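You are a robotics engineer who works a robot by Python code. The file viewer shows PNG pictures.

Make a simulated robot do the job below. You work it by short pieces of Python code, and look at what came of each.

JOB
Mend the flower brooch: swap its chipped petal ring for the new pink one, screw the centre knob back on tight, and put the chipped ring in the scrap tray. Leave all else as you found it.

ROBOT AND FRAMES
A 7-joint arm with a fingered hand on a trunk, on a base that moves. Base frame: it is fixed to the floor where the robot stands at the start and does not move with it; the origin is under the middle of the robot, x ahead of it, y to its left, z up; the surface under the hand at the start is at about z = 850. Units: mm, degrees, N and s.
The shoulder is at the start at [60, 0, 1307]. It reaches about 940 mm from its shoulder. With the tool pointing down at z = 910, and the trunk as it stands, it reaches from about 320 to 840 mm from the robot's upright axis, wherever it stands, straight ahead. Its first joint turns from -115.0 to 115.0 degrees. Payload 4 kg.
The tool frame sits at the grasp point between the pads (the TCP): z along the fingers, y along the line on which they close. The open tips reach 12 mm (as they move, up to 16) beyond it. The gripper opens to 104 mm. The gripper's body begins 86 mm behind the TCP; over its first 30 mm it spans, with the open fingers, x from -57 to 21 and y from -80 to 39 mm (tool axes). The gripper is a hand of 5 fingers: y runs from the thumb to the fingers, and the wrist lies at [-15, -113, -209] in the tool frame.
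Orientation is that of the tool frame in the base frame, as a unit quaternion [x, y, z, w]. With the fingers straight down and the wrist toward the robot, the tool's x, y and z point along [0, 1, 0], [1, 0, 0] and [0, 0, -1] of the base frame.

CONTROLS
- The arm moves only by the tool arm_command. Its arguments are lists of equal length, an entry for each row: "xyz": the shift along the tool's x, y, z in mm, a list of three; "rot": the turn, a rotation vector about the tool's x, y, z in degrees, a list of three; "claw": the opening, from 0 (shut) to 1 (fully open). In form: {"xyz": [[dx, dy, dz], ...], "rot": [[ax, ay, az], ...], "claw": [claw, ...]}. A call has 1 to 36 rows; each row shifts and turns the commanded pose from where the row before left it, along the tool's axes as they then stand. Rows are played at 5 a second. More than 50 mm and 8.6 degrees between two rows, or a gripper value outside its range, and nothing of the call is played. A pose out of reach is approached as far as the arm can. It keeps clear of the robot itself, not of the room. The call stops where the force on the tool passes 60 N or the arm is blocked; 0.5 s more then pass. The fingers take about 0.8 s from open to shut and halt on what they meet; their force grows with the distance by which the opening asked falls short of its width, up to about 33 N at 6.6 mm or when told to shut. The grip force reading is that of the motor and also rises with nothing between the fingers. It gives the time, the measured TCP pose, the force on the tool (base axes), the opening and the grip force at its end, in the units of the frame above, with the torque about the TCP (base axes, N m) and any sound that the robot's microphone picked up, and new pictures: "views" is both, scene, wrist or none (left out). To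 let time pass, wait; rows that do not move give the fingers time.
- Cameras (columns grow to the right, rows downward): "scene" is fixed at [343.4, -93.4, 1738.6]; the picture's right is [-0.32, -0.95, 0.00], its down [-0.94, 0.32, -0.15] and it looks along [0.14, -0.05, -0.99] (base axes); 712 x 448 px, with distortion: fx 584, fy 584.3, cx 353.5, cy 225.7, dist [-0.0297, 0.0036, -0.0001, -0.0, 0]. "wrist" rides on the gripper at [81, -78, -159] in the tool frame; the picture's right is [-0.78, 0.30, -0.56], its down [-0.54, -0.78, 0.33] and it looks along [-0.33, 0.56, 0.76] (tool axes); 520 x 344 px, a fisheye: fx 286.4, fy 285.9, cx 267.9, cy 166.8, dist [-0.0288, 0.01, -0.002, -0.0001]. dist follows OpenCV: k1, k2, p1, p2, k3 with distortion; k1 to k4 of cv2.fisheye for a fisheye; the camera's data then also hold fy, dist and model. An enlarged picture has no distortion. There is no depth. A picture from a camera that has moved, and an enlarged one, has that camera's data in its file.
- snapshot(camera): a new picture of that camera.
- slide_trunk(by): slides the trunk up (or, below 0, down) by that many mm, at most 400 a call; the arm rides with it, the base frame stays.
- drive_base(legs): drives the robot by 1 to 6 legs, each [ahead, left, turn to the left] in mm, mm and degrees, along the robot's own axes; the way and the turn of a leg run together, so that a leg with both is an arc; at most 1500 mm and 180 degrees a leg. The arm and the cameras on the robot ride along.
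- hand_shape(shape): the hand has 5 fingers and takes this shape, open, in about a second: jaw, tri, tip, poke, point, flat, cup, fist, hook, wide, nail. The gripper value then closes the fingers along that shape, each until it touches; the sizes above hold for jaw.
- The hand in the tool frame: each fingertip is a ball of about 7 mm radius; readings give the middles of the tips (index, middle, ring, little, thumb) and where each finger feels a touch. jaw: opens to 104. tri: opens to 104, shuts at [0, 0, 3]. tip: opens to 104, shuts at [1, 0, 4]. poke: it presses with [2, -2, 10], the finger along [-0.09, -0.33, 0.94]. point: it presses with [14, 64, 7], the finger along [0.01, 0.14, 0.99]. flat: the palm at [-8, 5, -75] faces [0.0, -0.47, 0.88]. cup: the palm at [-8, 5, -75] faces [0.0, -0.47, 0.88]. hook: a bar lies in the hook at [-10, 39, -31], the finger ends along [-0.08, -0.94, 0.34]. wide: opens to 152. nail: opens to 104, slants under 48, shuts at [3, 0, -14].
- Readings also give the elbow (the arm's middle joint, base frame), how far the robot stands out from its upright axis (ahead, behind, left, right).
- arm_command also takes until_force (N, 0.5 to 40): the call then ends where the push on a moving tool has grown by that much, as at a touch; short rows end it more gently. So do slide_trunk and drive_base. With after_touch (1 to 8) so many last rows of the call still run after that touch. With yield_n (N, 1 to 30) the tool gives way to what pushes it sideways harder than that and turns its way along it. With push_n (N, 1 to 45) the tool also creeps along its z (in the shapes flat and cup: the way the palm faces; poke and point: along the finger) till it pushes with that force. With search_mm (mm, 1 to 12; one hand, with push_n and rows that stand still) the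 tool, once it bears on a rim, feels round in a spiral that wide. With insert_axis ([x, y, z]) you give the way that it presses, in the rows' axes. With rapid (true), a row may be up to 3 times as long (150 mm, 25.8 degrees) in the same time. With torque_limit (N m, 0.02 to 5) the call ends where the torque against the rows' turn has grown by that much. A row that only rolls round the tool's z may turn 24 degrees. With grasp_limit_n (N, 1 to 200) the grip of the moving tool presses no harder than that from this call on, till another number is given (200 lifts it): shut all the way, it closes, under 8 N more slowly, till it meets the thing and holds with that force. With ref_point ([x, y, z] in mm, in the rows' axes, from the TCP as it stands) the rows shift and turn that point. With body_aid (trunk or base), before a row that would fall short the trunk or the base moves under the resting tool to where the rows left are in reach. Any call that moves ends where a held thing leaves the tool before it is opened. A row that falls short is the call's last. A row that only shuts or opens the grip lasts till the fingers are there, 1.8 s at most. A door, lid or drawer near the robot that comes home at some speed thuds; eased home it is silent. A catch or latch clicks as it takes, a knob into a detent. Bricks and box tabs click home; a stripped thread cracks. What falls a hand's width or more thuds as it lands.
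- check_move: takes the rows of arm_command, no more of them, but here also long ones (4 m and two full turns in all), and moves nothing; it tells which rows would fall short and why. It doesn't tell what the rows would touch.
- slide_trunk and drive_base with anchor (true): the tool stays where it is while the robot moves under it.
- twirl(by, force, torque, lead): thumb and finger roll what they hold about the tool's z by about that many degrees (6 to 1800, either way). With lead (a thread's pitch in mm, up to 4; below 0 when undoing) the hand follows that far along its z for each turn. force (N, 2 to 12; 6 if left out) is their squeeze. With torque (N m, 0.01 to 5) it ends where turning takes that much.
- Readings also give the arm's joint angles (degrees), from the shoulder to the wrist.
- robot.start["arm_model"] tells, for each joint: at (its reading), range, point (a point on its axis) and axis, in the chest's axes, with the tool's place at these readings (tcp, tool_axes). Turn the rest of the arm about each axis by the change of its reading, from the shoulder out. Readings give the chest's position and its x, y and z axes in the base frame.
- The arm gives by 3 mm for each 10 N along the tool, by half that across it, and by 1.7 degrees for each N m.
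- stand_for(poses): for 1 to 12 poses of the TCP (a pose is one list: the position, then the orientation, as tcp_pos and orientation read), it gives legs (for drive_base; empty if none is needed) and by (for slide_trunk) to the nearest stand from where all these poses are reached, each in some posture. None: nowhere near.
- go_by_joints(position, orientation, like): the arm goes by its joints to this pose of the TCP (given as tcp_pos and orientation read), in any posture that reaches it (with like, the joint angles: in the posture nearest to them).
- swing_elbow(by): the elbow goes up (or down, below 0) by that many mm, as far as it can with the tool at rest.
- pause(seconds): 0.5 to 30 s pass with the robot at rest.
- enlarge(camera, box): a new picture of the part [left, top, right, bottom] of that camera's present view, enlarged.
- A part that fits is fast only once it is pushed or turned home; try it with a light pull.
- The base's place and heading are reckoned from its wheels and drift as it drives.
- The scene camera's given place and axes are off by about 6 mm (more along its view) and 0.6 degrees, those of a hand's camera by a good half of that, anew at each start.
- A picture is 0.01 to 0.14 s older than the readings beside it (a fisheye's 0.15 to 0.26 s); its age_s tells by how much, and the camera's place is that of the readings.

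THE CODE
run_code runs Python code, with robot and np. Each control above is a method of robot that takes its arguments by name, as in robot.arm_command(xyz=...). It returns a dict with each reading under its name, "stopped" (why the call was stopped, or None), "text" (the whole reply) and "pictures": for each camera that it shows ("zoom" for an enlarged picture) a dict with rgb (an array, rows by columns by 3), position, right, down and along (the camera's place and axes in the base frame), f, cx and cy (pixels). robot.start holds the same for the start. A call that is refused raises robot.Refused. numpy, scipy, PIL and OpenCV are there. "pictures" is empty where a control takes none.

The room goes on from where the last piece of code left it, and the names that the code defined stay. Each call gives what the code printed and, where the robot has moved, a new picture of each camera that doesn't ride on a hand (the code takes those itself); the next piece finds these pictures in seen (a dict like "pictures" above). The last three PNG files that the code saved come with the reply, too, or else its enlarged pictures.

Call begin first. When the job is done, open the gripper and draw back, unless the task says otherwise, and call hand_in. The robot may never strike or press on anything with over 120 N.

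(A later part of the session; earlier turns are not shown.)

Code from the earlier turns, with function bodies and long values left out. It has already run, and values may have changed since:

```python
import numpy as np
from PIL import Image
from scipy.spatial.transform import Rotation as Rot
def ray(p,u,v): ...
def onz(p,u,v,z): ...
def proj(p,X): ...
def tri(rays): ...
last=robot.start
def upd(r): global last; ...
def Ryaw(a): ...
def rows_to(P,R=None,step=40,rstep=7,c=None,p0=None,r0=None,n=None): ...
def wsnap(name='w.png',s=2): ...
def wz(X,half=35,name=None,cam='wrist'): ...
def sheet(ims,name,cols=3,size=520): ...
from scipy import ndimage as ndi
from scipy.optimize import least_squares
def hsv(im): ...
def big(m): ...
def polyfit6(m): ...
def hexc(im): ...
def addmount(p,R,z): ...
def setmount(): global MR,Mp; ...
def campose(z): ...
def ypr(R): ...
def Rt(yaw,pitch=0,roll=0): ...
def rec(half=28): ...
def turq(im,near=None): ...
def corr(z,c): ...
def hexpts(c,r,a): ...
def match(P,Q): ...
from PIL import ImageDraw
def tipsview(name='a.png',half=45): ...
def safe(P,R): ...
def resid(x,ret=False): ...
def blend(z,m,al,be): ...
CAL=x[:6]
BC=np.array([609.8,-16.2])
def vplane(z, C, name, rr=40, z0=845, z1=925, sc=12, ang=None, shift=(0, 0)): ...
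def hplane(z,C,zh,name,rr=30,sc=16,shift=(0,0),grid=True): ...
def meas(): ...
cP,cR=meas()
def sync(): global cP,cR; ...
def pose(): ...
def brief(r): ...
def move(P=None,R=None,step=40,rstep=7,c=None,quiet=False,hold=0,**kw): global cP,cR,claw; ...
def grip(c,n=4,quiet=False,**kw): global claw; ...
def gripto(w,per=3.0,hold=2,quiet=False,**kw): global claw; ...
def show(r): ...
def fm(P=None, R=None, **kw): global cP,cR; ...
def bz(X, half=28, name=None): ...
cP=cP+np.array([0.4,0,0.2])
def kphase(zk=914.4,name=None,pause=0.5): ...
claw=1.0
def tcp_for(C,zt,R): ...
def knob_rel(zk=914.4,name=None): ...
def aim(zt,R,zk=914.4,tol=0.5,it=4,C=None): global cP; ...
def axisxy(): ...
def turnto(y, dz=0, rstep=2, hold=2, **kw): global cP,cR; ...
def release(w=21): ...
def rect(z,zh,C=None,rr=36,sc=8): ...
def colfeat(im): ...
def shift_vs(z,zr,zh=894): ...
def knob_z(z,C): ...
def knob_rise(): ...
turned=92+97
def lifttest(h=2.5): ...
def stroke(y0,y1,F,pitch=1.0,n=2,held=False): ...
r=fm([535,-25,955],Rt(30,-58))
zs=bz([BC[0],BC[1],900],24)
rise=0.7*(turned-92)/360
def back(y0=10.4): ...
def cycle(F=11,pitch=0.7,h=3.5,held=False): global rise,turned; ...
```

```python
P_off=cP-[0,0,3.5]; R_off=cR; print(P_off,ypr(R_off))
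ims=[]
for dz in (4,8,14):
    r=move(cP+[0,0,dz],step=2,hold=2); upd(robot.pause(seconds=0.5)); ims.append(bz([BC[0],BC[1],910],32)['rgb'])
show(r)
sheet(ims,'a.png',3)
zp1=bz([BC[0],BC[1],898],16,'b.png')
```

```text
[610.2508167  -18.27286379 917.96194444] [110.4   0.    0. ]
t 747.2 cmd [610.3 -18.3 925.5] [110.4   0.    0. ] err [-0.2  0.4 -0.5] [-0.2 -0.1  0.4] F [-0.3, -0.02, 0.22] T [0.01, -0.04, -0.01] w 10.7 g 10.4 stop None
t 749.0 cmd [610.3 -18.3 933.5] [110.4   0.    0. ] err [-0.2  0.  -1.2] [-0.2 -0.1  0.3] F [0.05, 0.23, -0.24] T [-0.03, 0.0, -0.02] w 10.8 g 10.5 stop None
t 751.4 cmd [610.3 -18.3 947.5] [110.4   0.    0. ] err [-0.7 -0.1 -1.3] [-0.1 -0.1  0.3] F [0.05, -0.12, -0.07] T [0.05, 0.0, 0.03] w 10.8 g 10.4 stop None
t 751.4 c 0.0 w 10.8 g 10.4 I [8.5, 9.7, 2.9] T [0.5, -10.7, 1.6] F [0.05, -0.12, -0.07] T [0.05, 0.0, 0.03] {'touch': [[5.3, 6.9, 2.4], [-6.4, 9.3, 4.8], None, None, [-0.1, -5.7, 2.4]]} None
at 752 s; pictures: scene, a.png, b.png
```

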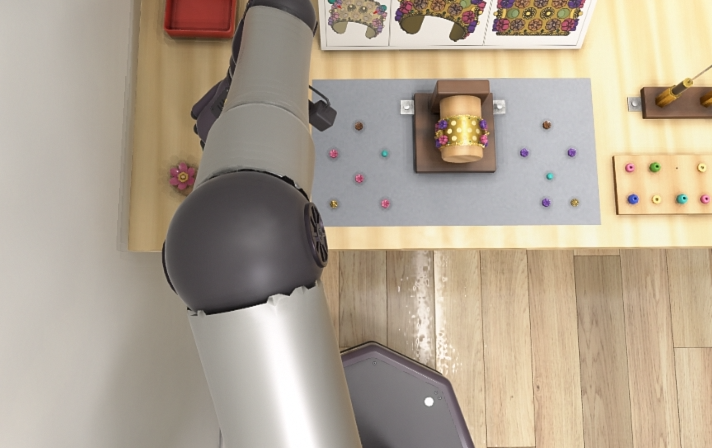

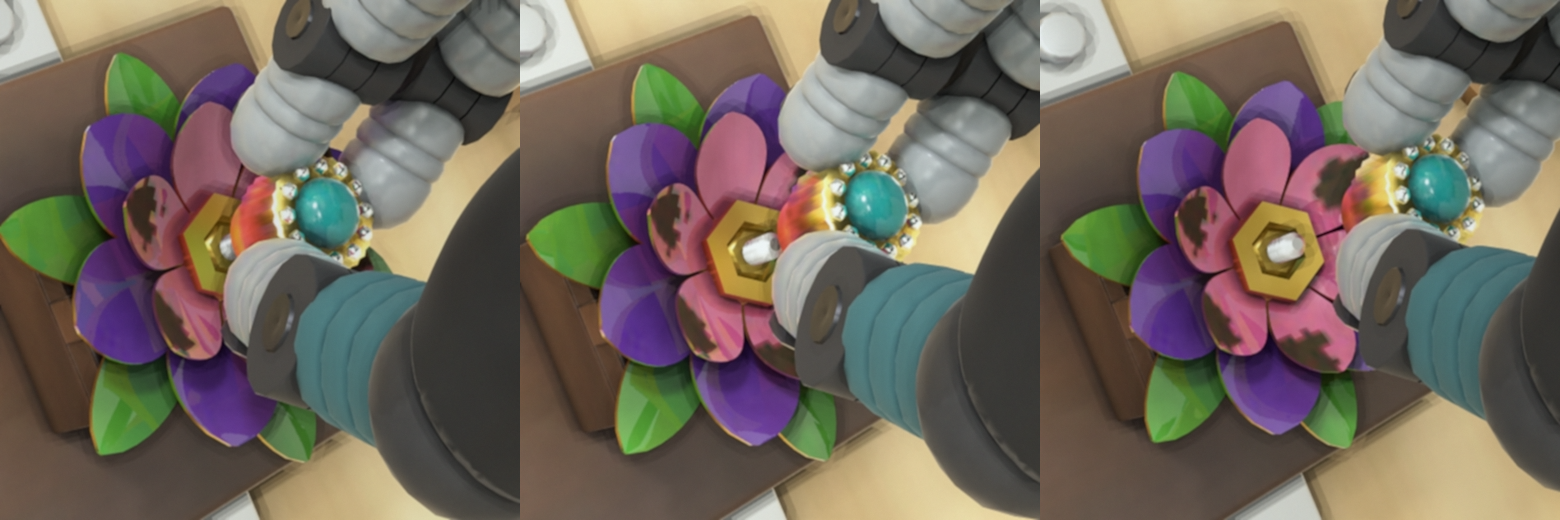

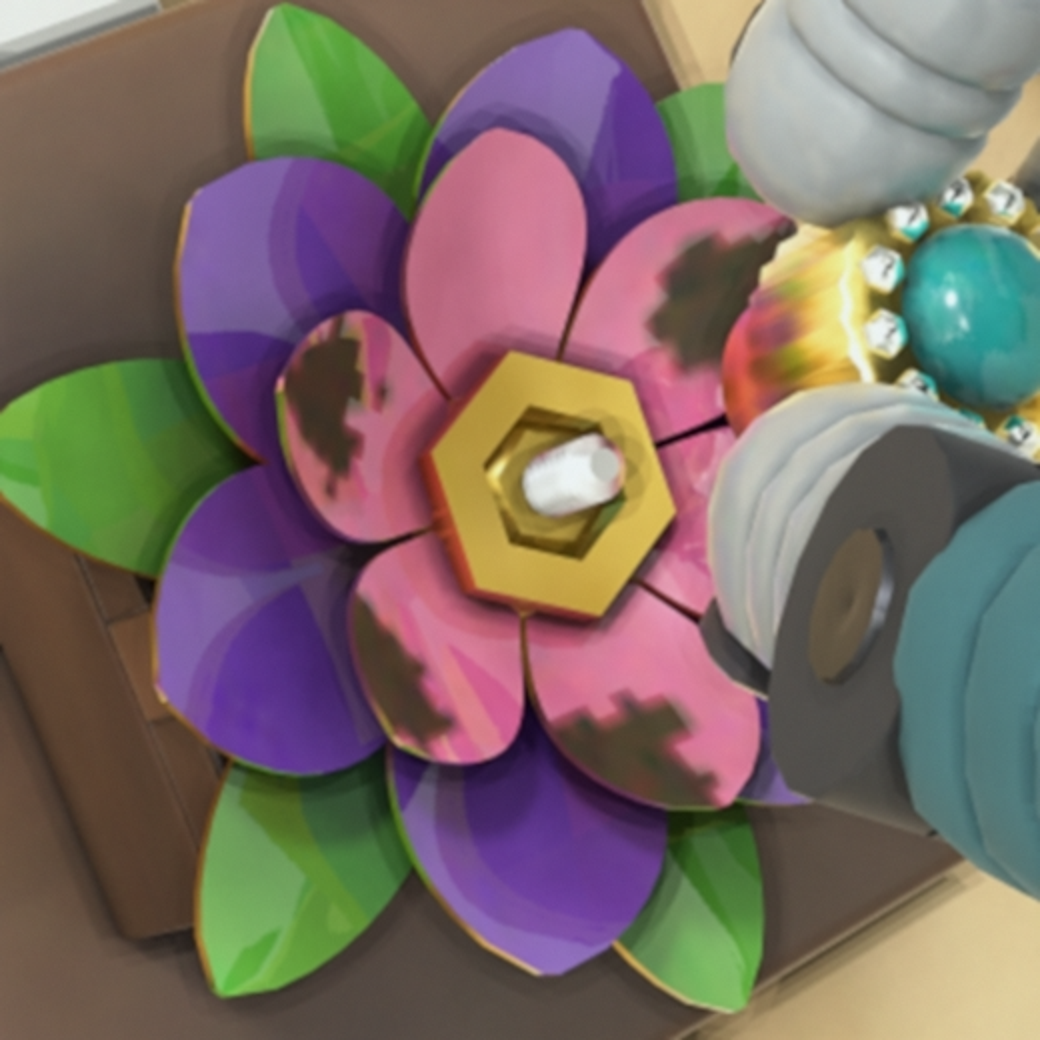

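```python
KP=np.array([705.,5.])
fm([BC[0],BC[1],965],Rt(80)); fm(tcp_for(KP,950,Rt(40)),Rt(40)); fm(tcp_for(KP,900,Rt(40)),step=15); fm(tcp_for(KP,874,Rt(40)),step=6)
print(last['joint angles'])
for zt in np.arange(870,861,-1.0):
    r=move(tcp_for(KP,zt,cR),hold=4); 
    if r['mean force'][2]>1.2: break
show(r); upd(robot.pause(seconds=0.5)); z=bz([KP[0],KP[1],860],30,'a.png')
```

```text
t 753.7 cmd [609.8 -16.2 965. ] [80.  0.  0.] err [ 0.3 -0.2 -0. ] [-0.1  0.  -0. ] F [0.24, -0.13, -0.35] T [-0.04, 0.01, -0.04] w 10.8 g 11.3 stop None
t 755.6 cmd [703.2   3.9 950. ] [40.  0.  0.] err [-0.9  0.9 -0.6] [-0.2  0.1 -0. ] F [0.5, 0.08, -0.33] T [0.0, -0.03, -0.01] w 10.8 g 11.4 stop None
t 756.8 cmd [703.2   3.9 900. ] [40.  0. -0.] err [ 1.2  1.  -0.5] [-0.1  0.1  0. ] F [0.55, -0.25, -0.12] T [-0.01, -0.01, -0.02] w 10.7 g 11.1 stop None
t 758.5 cmd [703.2   3.9 874. ] [39.9  0.   0. ] err [-0.9 -1.  -1.3] [-0.1  0.   0. ] F [0.02, 0.14, 0.01] T [-0.03, 0.0, 0.0] w 10.8 g 10.3 stop None
[4.3, 82.4, -7.3, 58.5, -104.4, -32.7, 72.2]
t 759.6 cmd [703.2   3.9 870. ] [39.9  0.   0. ] err [ 0.4 -1.2  0.1] [-0.1 -0.  -0.1] F [0.27, 0.03, -0.28] T [-0.01, -0.03, 0.02] w 11.2 g 11.6 stop None
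t 760.7 cmd [703.2   3.9 869. ] [39.9  0.   0. ] err [0.8 0.8 0.2] [-0. -0. -0.] F [-0.03, -0.08, -0.01] T [-0.01, 0.01, -0.01] w 11.2 g 11.0 stop None
t 761.8 cmd [703.2   3.9 868. ] [39.9  0.   0. ] err [-0.1 -0.6 -0.2] [-0.1 -0.   0. ] F [-0.17, 0.05, -0.38] T [-0.03, 0.01, -0.01] w 11.2 g 11.4 stop None
t 762.9 cmd [703.2   3.9 867. ] [39.9  0.   0. ] err [-0.3 -0.5 -1.1] [-0.1 -0.  -0.1] F [0.1, 0.32, -0.13] T [-0.02, -0.01, -0.03] w 11.2 g 11.3 stop None
t 764.0 cmd [703.2   3.9 866. ] [39.9  0.   0. ] err [-0.  -0.1  1. ] [-0.1 -0.  -0.1] F [0.04, -0.54, 0.99] T [0.02, 0.0, 0.0] w 11.1 g 11.4 stop None
t 765.1 cmd [703.2   3.9 865. ] [39.9  0.   0. ] err [-0.1 -0.1  2. ] [-0.  -0.  -0.1] F [-0.12, 0.07, 2.15] T [-0.01, -0.02, 0.02] w 11.2 g 11.2 stop None
t 765.1 c 0.0 w 11.2 g 11.2 I [8.1, 9.6, 3.1] T [0.5, -10.7, 1.6] F [-0.12, 0.07, 2.15] T [-0.01, -0.02, 0.02] {'touch': [[5.0, 7.3, 3.0], [-5.5, 9.2, 5.9], None, None, [-0.4, -6.4, 3.5]]} None
at 766 s; pictures: scene, a.png
```

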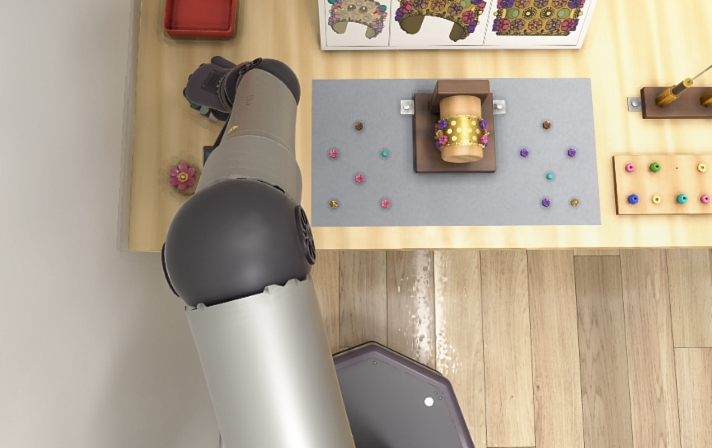

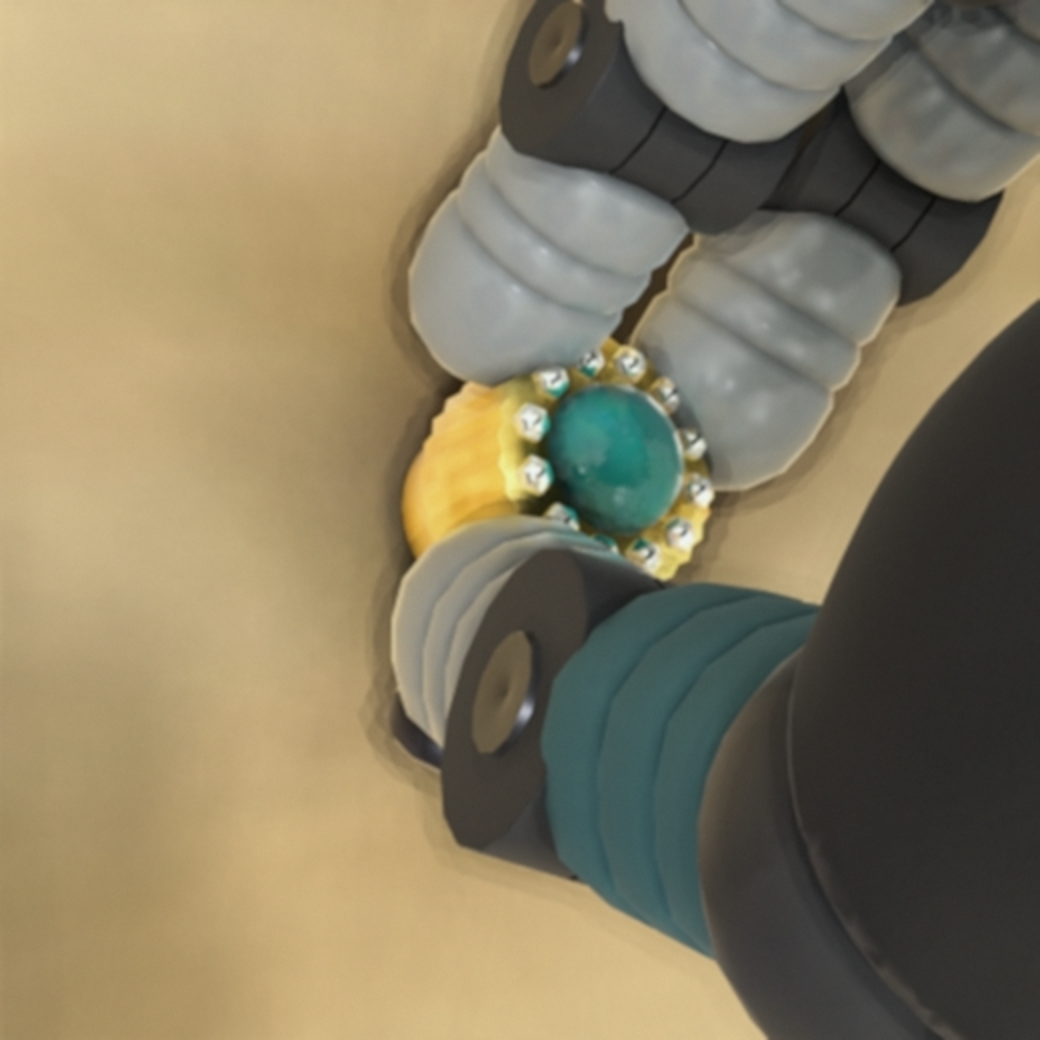

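```python
move(cP+[0,0,0.7],hold=2,quiet=True)
gripto(10,per=2,hold=2); gripto(24,per=1.0,hold=2)
move(cP+[0,0,16],step=3,hold=1,quiet=True); fm(cP+[0,0,15]); 
X,ph,a=kphase(865.1,'a.png'); print(X); KP1=X[:2]
fm([700,0,960]); fm([640,-5,985],Rt(40))
r=upd(robot.hand_shape(shape='tip')); claw=1.0; r=gripto(55,per=4)
```

```text
t 768.4 c 10.0 w 10.2 g 0.0 I [8.9, 11.2, 4.9] T [-0.2, -12.6, 3.2] F [0.03, -0.36, 2.17] T [0.01, 0.0, -0.01] {'touch': [[4.9, 6.8, 3.4], [-6.3, 8.3, 4.4], None, None, [0.1, -7.0, 3.0]]} None
t 771.9 c 24.0 w 26.3 g 0.1 I [8.8, 19.1, 4.4] T [-0.2, -19.6, 1.8] F [0.0, -0.07, 0.21] T [-0.01, -0.05, -0.01] {} None
t 774.5 cmd [703.2   3.9 896.7] [39.9  0.   0. ] err [-0.8 -0.6 -1.1] [-0.1 -0.  -0. ] F [0.08, -0.15, 0.54] T [-0.03, 0.0, 0.0] w 26.2 g 0.1 stop None
[705.89092158   3.61035928 865.1       ]
t 776.0 cmd [700.   0. 960.] [39.9  0.  -0. ] err [-0.4 -1.   0.3] [-0.   0.1 -0.1] F [-0.48, 0.14, 0.61] T [0.03, 0.02, 0.0] w 26.2 g 0.0 stop None
t 777.8 cmd [640.  -5. 985.] [40.  0.  0.] err [ 0.7 -0.9  1.5] [0.2 0.1 0.2] F [-0.26, -0.08, 0.18] T [0.02, 0.0, 0.0] w 26.2 g 0.1 stop None
t 784.7 c 55.0 w 54.2 g 0.0 I [0.3, 34.7, 3.6] T [0.1, -34.6, 2.8] F [-0.16, 0.01, 0.09] T [0.0, -0.02, -0.03] {} None
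at 785 s; pictures: scene, a.png
```

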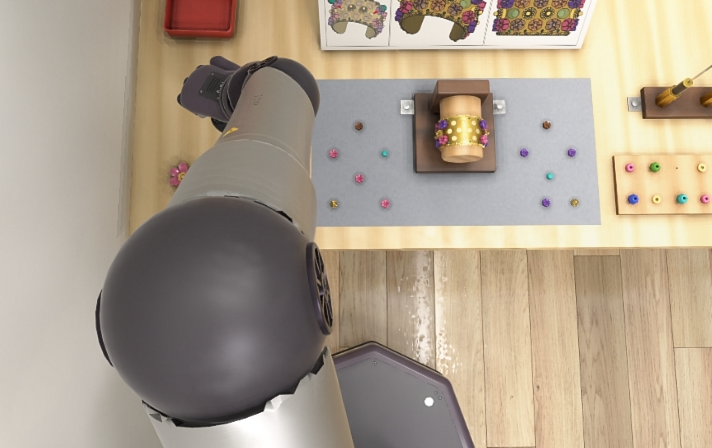

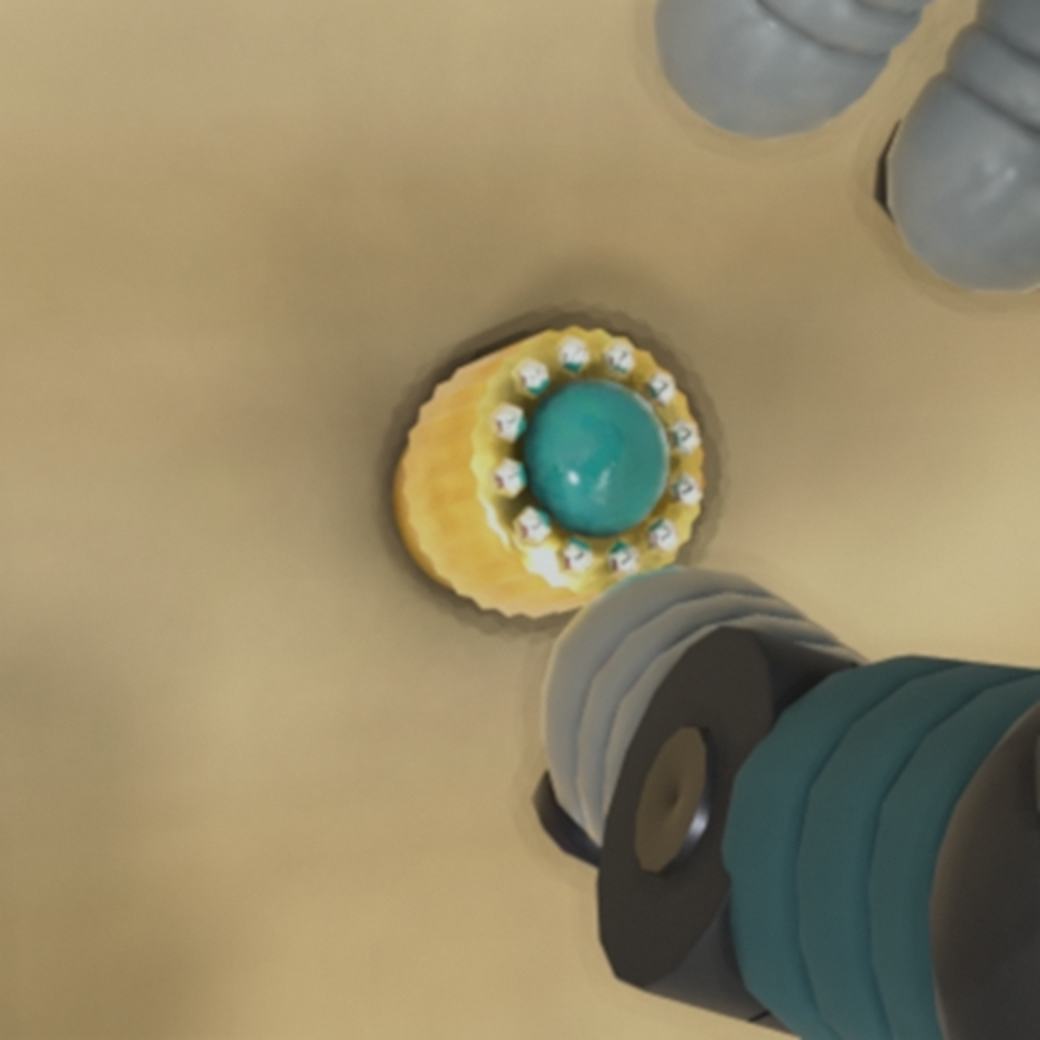

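```python
OFF=np.array([0.3,0.2,0.])
fm(tcp_for(BC,950,Rt(37)),Rt(37)); fm(tcp_for(BC,925,Rt(37)),step=10); upd(robot.pause(seconds=0.5))
def hubmask(im,smin=110,vmin=120):
    h=hsv(im); m=(h[...,0]>19)&(h[...,0]<33)&(h[...,1]>smin)&(h[...,2]>vmin)
    return ndi.binary_fill_holes(big(ndi.binary_opening(m,iterations=2)))
def hubfit(z,zh,C0,a0=-20,name=None,pts=None,free=False):
    q=corr(z,CAL)
    H=polyfit6(hubmask(z['rgb'])) if pts is None else np.array(pts,float)
    W=np.array([onz(q,*p,zh) for p in H]); c=W.mean(0)
    an=np.degrees(np.angle(np.mean(np.exp(6j*np.arctan2(W[:,1]-c[1],W[:,0]-c[0])))))/6; an=(an-a0+30)%60-30+a0
    def pts3(x):
        P=hexpts([0,0,0],8.12,x[3]); return Rot.from_rotvec(np.radians([x[4],x[5],0])).apply(P)+x[:3]
    x0=np.r_[c,an,0,0]; Hm=match(np.array([proj(q,p) for p in pts3(x0)]),H)
    s=least_squares(lambda x:np.r_[(np.array([proj(q,p) for p in pts3(x)])-Hm).ravel(),(x[2]-zh)*(0.1 if free else 100)],x0)
    if name:
        I=Image.fromarray(z['rgb']).resize((1040,1040),Image.BICUBIC); d=ImageDraw.Draw(I)
        d.polygon([tuple(proj(q,p)*2+.5) for p in pts3(s.x)],outline='blue')
        for p in H: d.ellipse([*(p*2-2),*(p*2+3)],fill='red')
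        I.save(name)
    return s.x,np.sqrt(np.mean(s.fun**2)),np.linalg.norm(W-c,axis=1).mean()
z=bz([BC[0],BC[1],900],22)
print(hubfit(z,898.4,BC,name='a.png'))
zo=bz([BC[0],BC[1],908],48,'b.png')
```

```text
t 785.8 cmd [609.8 -16.6 950. ] [37.  0.  0.] err [ 0.6 -1.1  0.3] [-0.   0.2  0.1] F [-0.13, -0.3, -0.13] T [-0.02, 0.01, 0.01] w 54.2 g 0.1 stop None
t 786.9 cmd [609.8 -16.6 925. ] [37.  0.  0.] err [-0.   0.4 -0.5] [0.  0.2 0.1] F [0.64, 0.29, -0.71] T [0.0, 0.0, -0.01] w 54.2 g 0.1 stop None
(array([610.37673265, -15.09694133, 898.40015361, -24.6292178 ,   0.19589998,  -0.64653271]), np.float64(0.7224448757572481), np.float64(8.21816240250701))
at 787 s; pictures: scene, a.png, b.png
```

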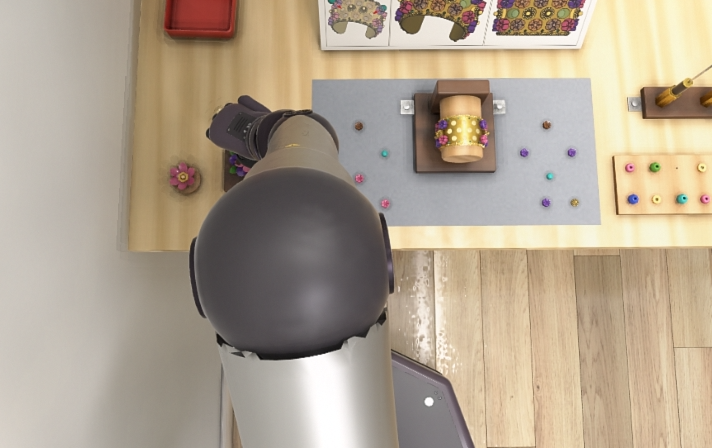

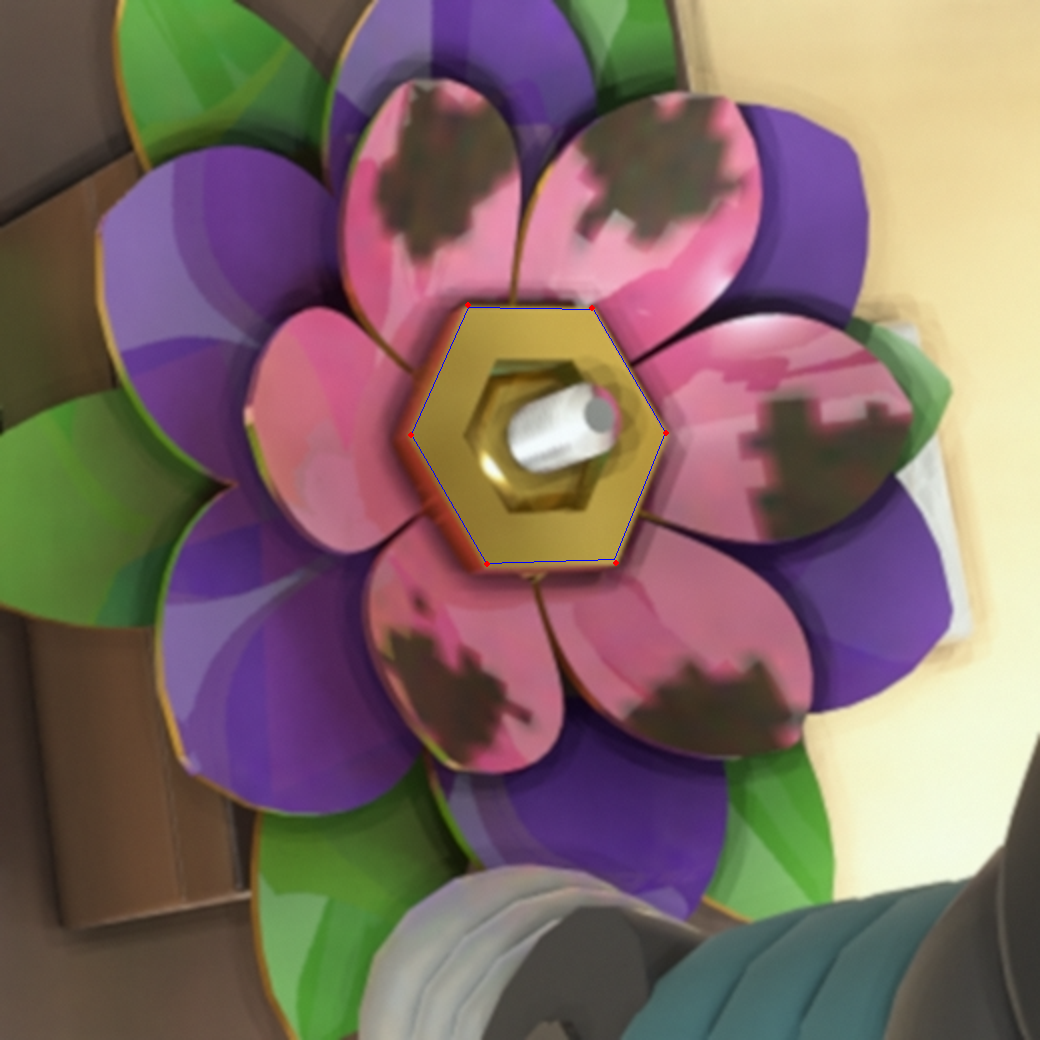

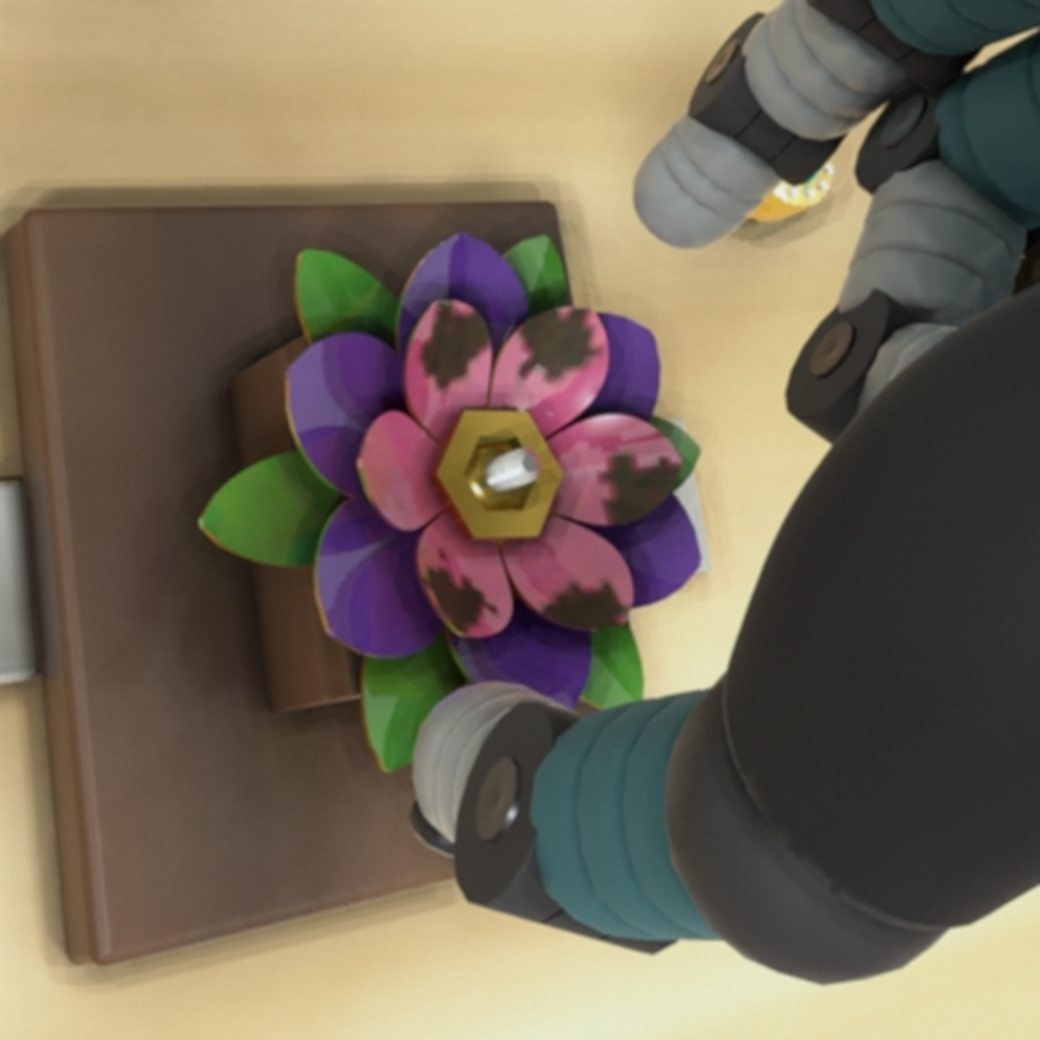

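```python
def hubsee(zh,C,a0=-20,name=None,free=False,half=22):
    upd(robot.pause(seconds=0.5)); z=bz([C[0],C[1],zh],half); x,rms,rad=hubfit(z,zh,C,a0,name,free=free)
    t=cR.inv().apply(x[:3]-cP)
    print('  hub',x.round(2),'rms',round(rms,2),'rad',round(rad,2),'in tool',t.round(2)); return x,t,rms,z
def aimhub(zt,R,zh,C,a0=-20,tol=0.45,it=4):
    global cP
    for i in range(it):
        r=move(tcp_for(C,zt,R),R,step=3,hold=2,quiet=True)
        p,_=meas(); 
        if 'touch' in r: print('touch',r['touch'],r['contact_force'])
        else: cP[2]+=0.25*(p[2]-cP[2])
        x,t,rms,z=hubsee(zh,C,a0); d=x[:2]-C
        if rms>2: print('bad fit'); break
        if np.linalg.norm(d)<tol: break
        cP[:2]-=d*0.6
    return x
gripto(50)
x=aimhub(918,Rt(35.4),898.4,BC)
x=aimhub(908.2,Rt(35.4),898.4,BC); show(last)
zo=bz([BC[0],BC[1],903],48,'b.png')
```

```text
t 788.4 c 50.0 w 49.2 g 0.0 I [-0.8, 30.6, 3.6] T [0.7, -32.1, 3.7] F [-0.36, -0.12, 0.2] T [-0.02, -0.02, 0.01] {} None
  hub [609.82 -14.72 898.4  -24.28  -0.11  -0.56] rms 0.79 rad 8.22 in tool [ 1.49  1.07 19.84]
  hub [609.68 -16.1  898.4  -25.82  -1.08   1.54] rms 1.58 rad 8.14 in tool [ 0.45  0.16 19.46]
  hub [609.7  -15.64 898.4  -24.24  -0.43   0.5 ] rms 0.45 rad 8.14 in tool [0.82 0.45 9.98]
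  hub [609.88 -16.18 898.4  -24.67  -0.63   0.81] rms 0.61 rad 8.14 in tool [0.27 0.28 9.69]
t 794.8 c 50.0 w 49.4 g 0.0 I [-0.8, 30.6, 3.6] T [0.4, -33.0, 2.9] F [0.1, -0.29, 0.12] T [-0.02, 0.0, -0.01] {} None
at 795 s; pictures: scene, b.png
```

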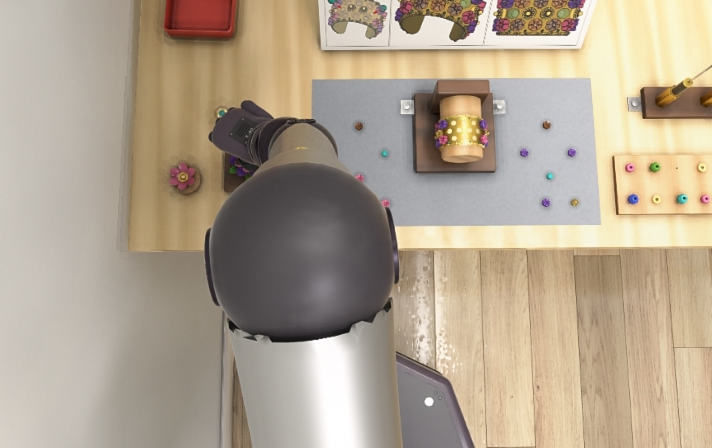

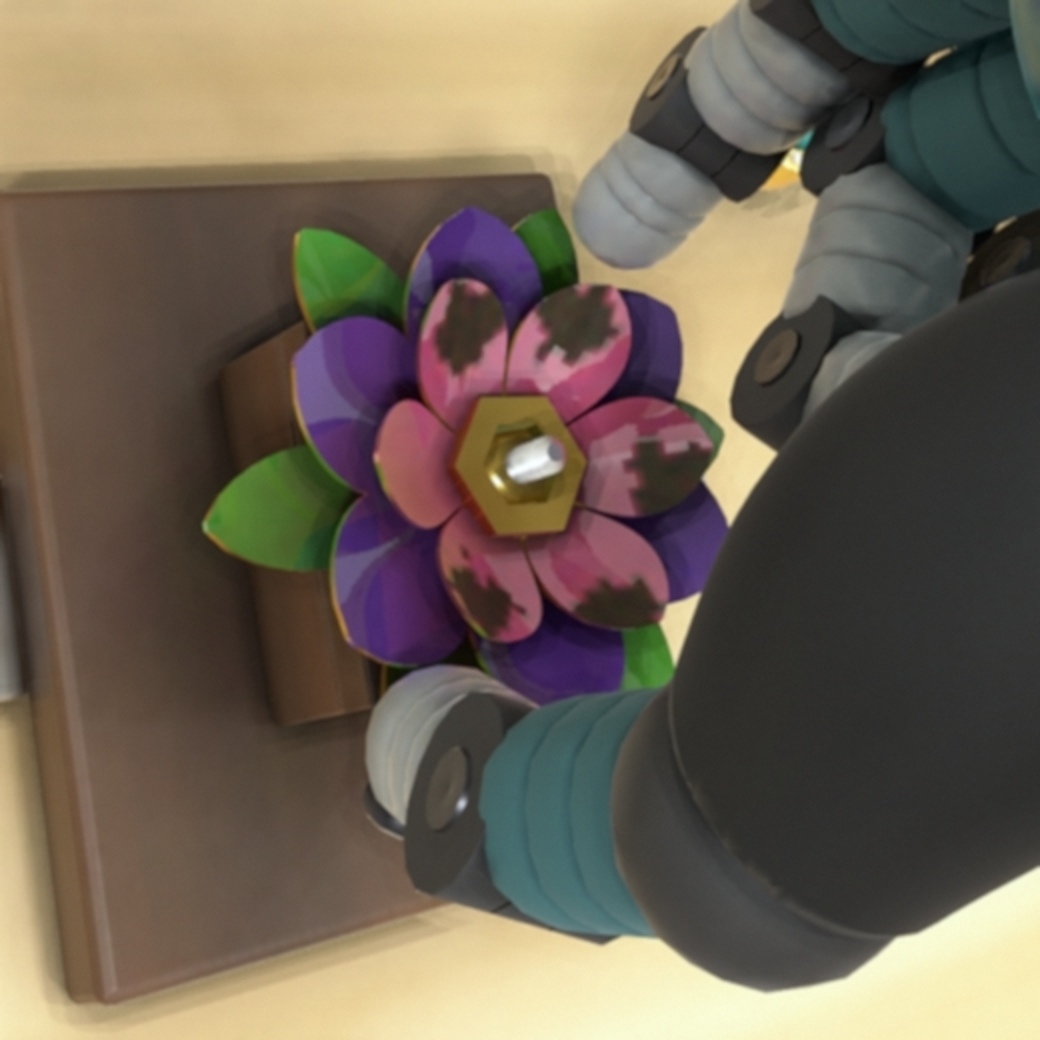

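```python
r=gripto(42,per=1.0,hold=2,grasp_limit_n=4)
r=gripto(34,per=1.0,hold=4,grasp_limit_n=4); brief(r)
x,t,rms,z=hubsee(898.4,BC,name='a.png')
zo=bz([BC[0],BC[1],903],40,'b.png')
```

```text
t 797.0 c 42.0 w 42.7 g 0.1 I [-0.2, 27.8, 4.7] T [0.1, -29.0, 2.7] F [0.09, -0.05, -0.09] T [0.01, -0.01, 0.0] {} None
t 799.6 c 34.0 w 39.9 g 3.2 I [0.0, 26.6, 3.7] T [0.0, -27.2, 2.8] F [0.1, -0.07, -0.26] T [0.02, 0.02, -0.02] {'touch': [[0.1, 21.1, 1.2], None, None, None, [-0.3, -21.6, 2.2]]} None
t 799.6 cmd [609.8 -16.6 908.1] [35.4  0.   0. ] err [-0.1  1.4 -0.4] [-0.1 -0.1  0.1] F [0.1, -0.07, -0.26] T [0.02, 0.02, -0.02] w 39.9 g 3.2 stop None
  hub [610.38 -16.71 898.4  -23.37   2.03  -0.41] rms 0.86 rad 8.2 in tool [-0.45  0.38  9.69]
at 800 s; pictures: scene, a.png, b.png
```

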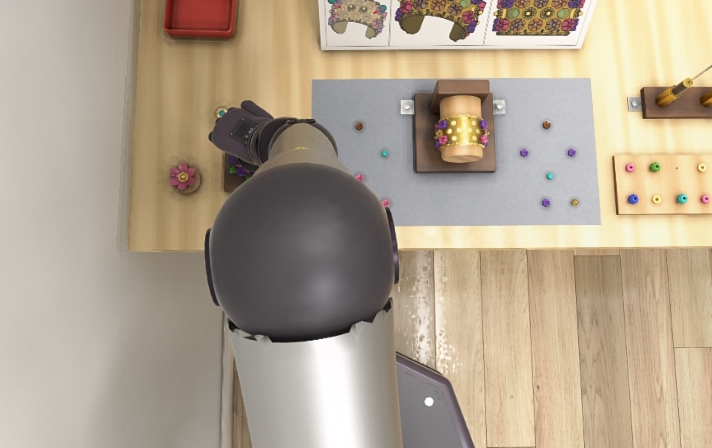

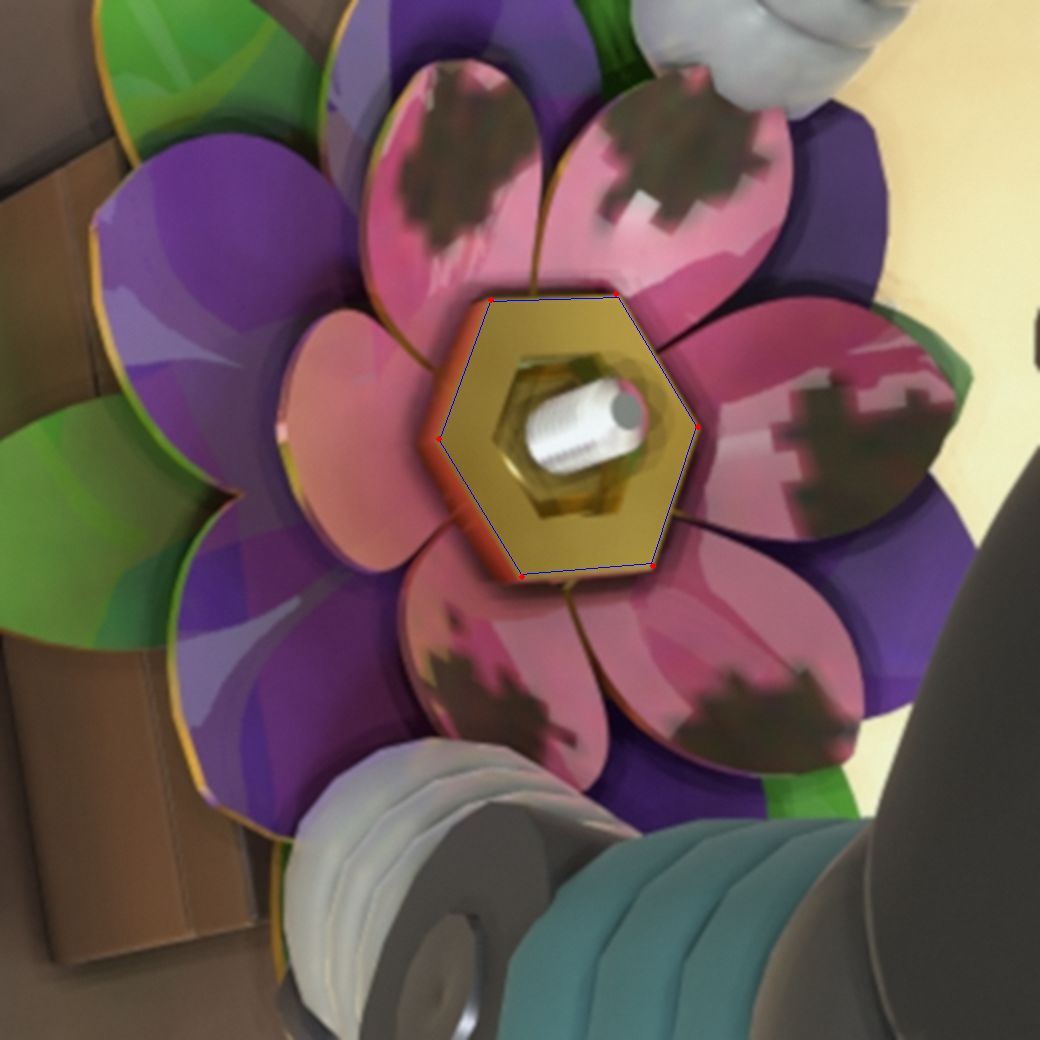

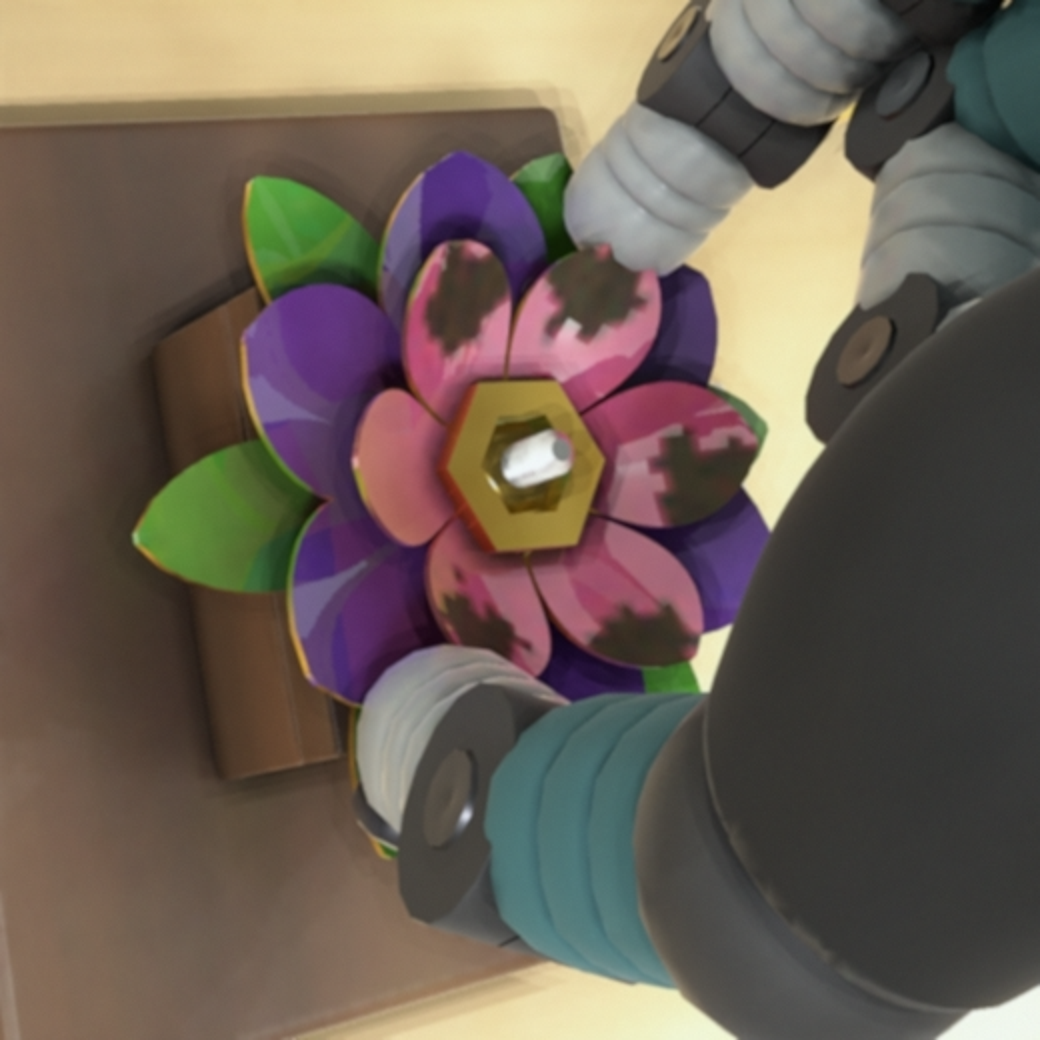

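```python
ims=[]
P_ring=cP.copy()
for dz in (2.5,2.5,4,8):
    r=move(cP+[0,0,dz],step=1,hold=2); x,t,rms,z=hubsee(cP[2]-9.0,BC)
    ims.append(bz([BC[0],BC[1],905],36)['rgb'])
show(r); sheet(ims,'a.png',2)
```

```text
t 801.9 cmd [609.3 -16.2 910.6] [35.3 -0.1  0.1] err [0. 0. 0.] [0. 0. 0.] F [0.44, 0.33, -0.22] T [0.03, 0.01, 0.0] w 30.9 g 0.1 stop stopped in row 5: the held thing left the tool; the commanded pose is now the measured one
  hub [608.13 -18.07 901.56  -5.1   13.66   1.18] rms 0.56 rad 7.91 in tool [-0.85 -2.04  9.  ]
t 803.7 cmd [609.3 -16.2 913.1] [35.3 -0.1  0.1] err [ 0.8  0.3 -0.1] [ 0.   0.  -0.1] F [-0.04, 0.0, 0.02] T [-0.02, 0.02, 0.0] w 31.1 g 0.0 stop None
  hub [606.49 -18.44 904.06  -4.89  14.36   0.7 ] rms 0.4 rad 7.87 in tool [-0.21 -3.59  9.  ]
t 805.4 cmd [609.3 -16.2 917.1] [35.3 -0.1  0.1] err [ 0.4  0.4 -1. ] [-0. -0. -0.] F [0.16, 0.16, -0.09] T [-0.01, -0.05, 0.01] w 31.1 g 0.1 stop None
  hub [604.14 -17.6  908.05  -4.55  14.79   2.08] rms 0.85 rad 7.72 in tool [ 1.83 -5.03  9.  ]
t 808.0 cmd [609.3 -16.2 925.1] [35.3 -0.1  0.1] err [ 0.9  1.3 -0.4] [-0.  -0.  -0.1] F [-0.2, 0.03, -0.06] T [0.03, -0.03, 0.05] w 31.1 g 0.1 stop None
  hub [599.65 -17.32 916.05  -4.29  16.4    4.6 ] rms 2.55 rad 7.38 in tool [ 4.65 -8.54  9.  ]
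t 808.0 c 34.0 w 31.1 g 0.1 I [0.2, 24.1, 5.4] T [0.1, -24.4, 3.0] F [-0.2, 0.03, -0.06] T [0.03, -0.03, 0.05] {} None
at 809 s; pictures: scene, a.png
```

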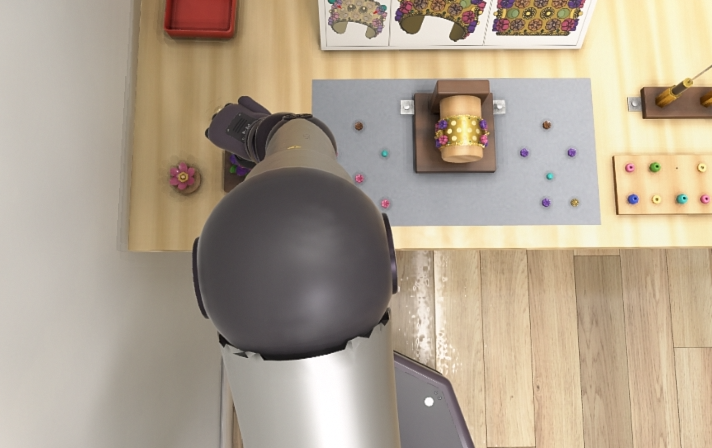

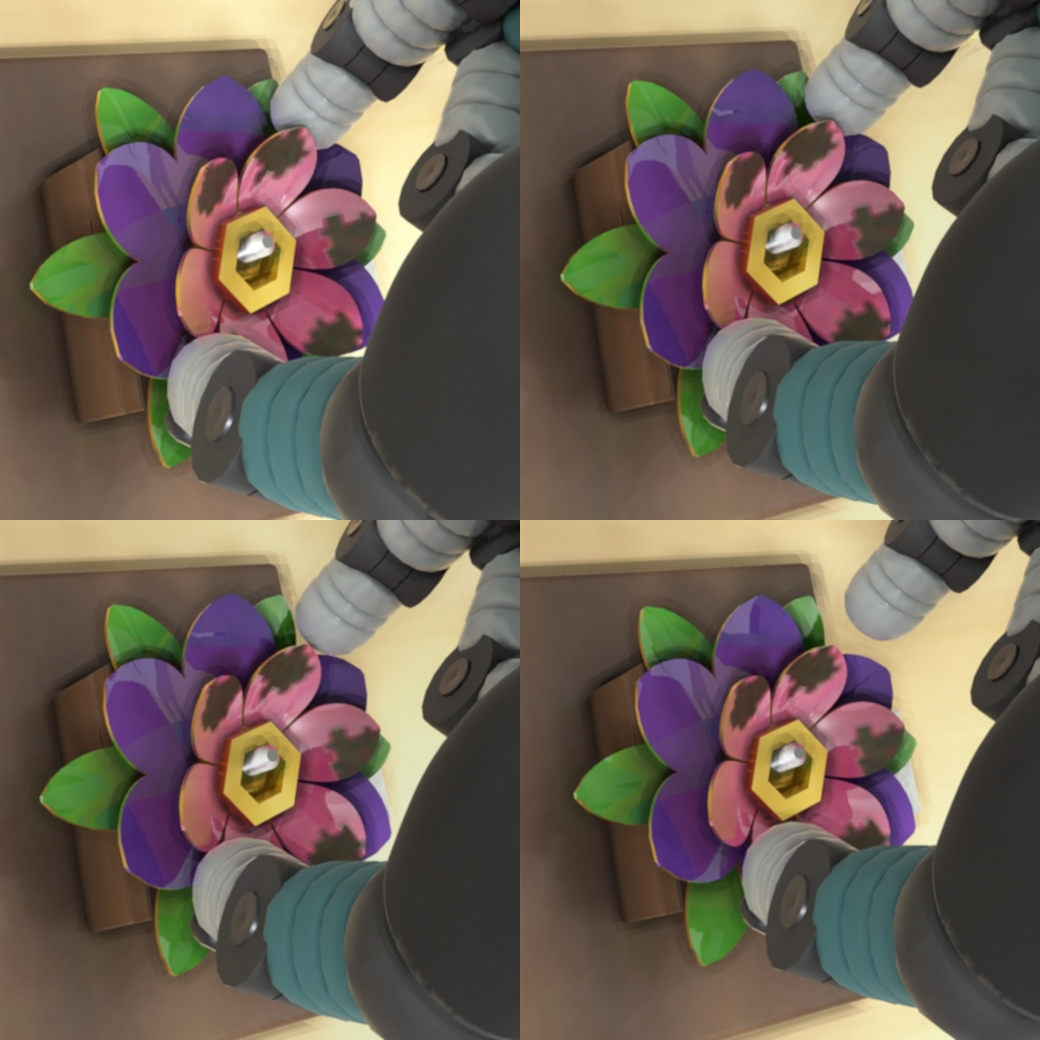

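```python
gripto(52,per=3)
obs=[]
for y in (35,85,-5,-35):
    r=fm([BC[0],BC[1],938],Rt(y),hold=2); upd(robot.pause(seconds=0.5))
    z=bz([BC[0],BC[1],901],26); obs.append(z)
    try: print(hubfit(z,901,BC,a0=-5))
    except Exception as e: print(e)
print(last['joint angles'],last['elbow'])
sheet([o['rgb'] for o in obs],'a.png',2)
```

```text
t 815.9 c 52.0 w 51.3 g 0.1 I [0.9, 33.0, 3.4] T [-0.3, -33.6, 2.9] F [-0.06, 0.0, 0.01] T [0.03, -0.01, 0.0] {} None
t 816.6 cmd [609.8 -16.2 938. ] [35.  0.  0.] err [ 1.   1.4 -0.3] [ 0.3 -0.1  0.1] F [-0.08, -0.05, 0.46] T [0.0, -0.01, 0.04] w 51.3 g 0.0 stop None
(array([609.03679681, -19.25577036, 901.00014131,  -5.17954295,  13.16765504,  -0.49924903]), np.float64(0.7533195887552143), np.float64(8.039322984053522))
t 819.2 cmd [609.8 -16.2 938. ] [85.  0.  0.] err [-0.8 -0.3  0.7] [ 0.1  0.1 -0.2] F [-0.64, 0.57, -0.18] T [0.01, -0.01, 0.01] w 51.3 g 0.1 stop None
Singular matrix
t 822.9 cmd [609.8 -16.2 938. ] [-5.  0.  0.] err [-0.6  0.  -0.8] [-0.1  0.3  0.2] F [0.44, -0.59, 0.11] T [0.01, 0.02, 0.02] w 51.3 g 0.0 stop None
(array([610.10188707, -17.87172696, 901.00012928,  -4.51703006,  14.08336684,   0.17117444]), np.float64(0.7132479004145252), np.float64(7.649204495670921))
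t 825.0 cmd [609.8 -16.2 938. ] [-35.   0.   0.] err [-0.5  1.8 -0.1] [ 0.2 -0.1  0.1] F [-0.43, -0.45, 0.04] T [-0.02, 0.02, 0.03] w 51.3 g 0.2 stop None
(array([610.09491717, -18.22821288, 901.00008459,  -4.88770085,  14.0740203 ,   0.41642469]), np.float64(0.5595036639212457), np.float64(7.48518336093364))
[-29.5, 69.4, -32.5, 94.5, 10.5, -2.6, 47.2] [346.3, 163.4, 1432.1]
at 826 s; pictures: scene, a.png
```

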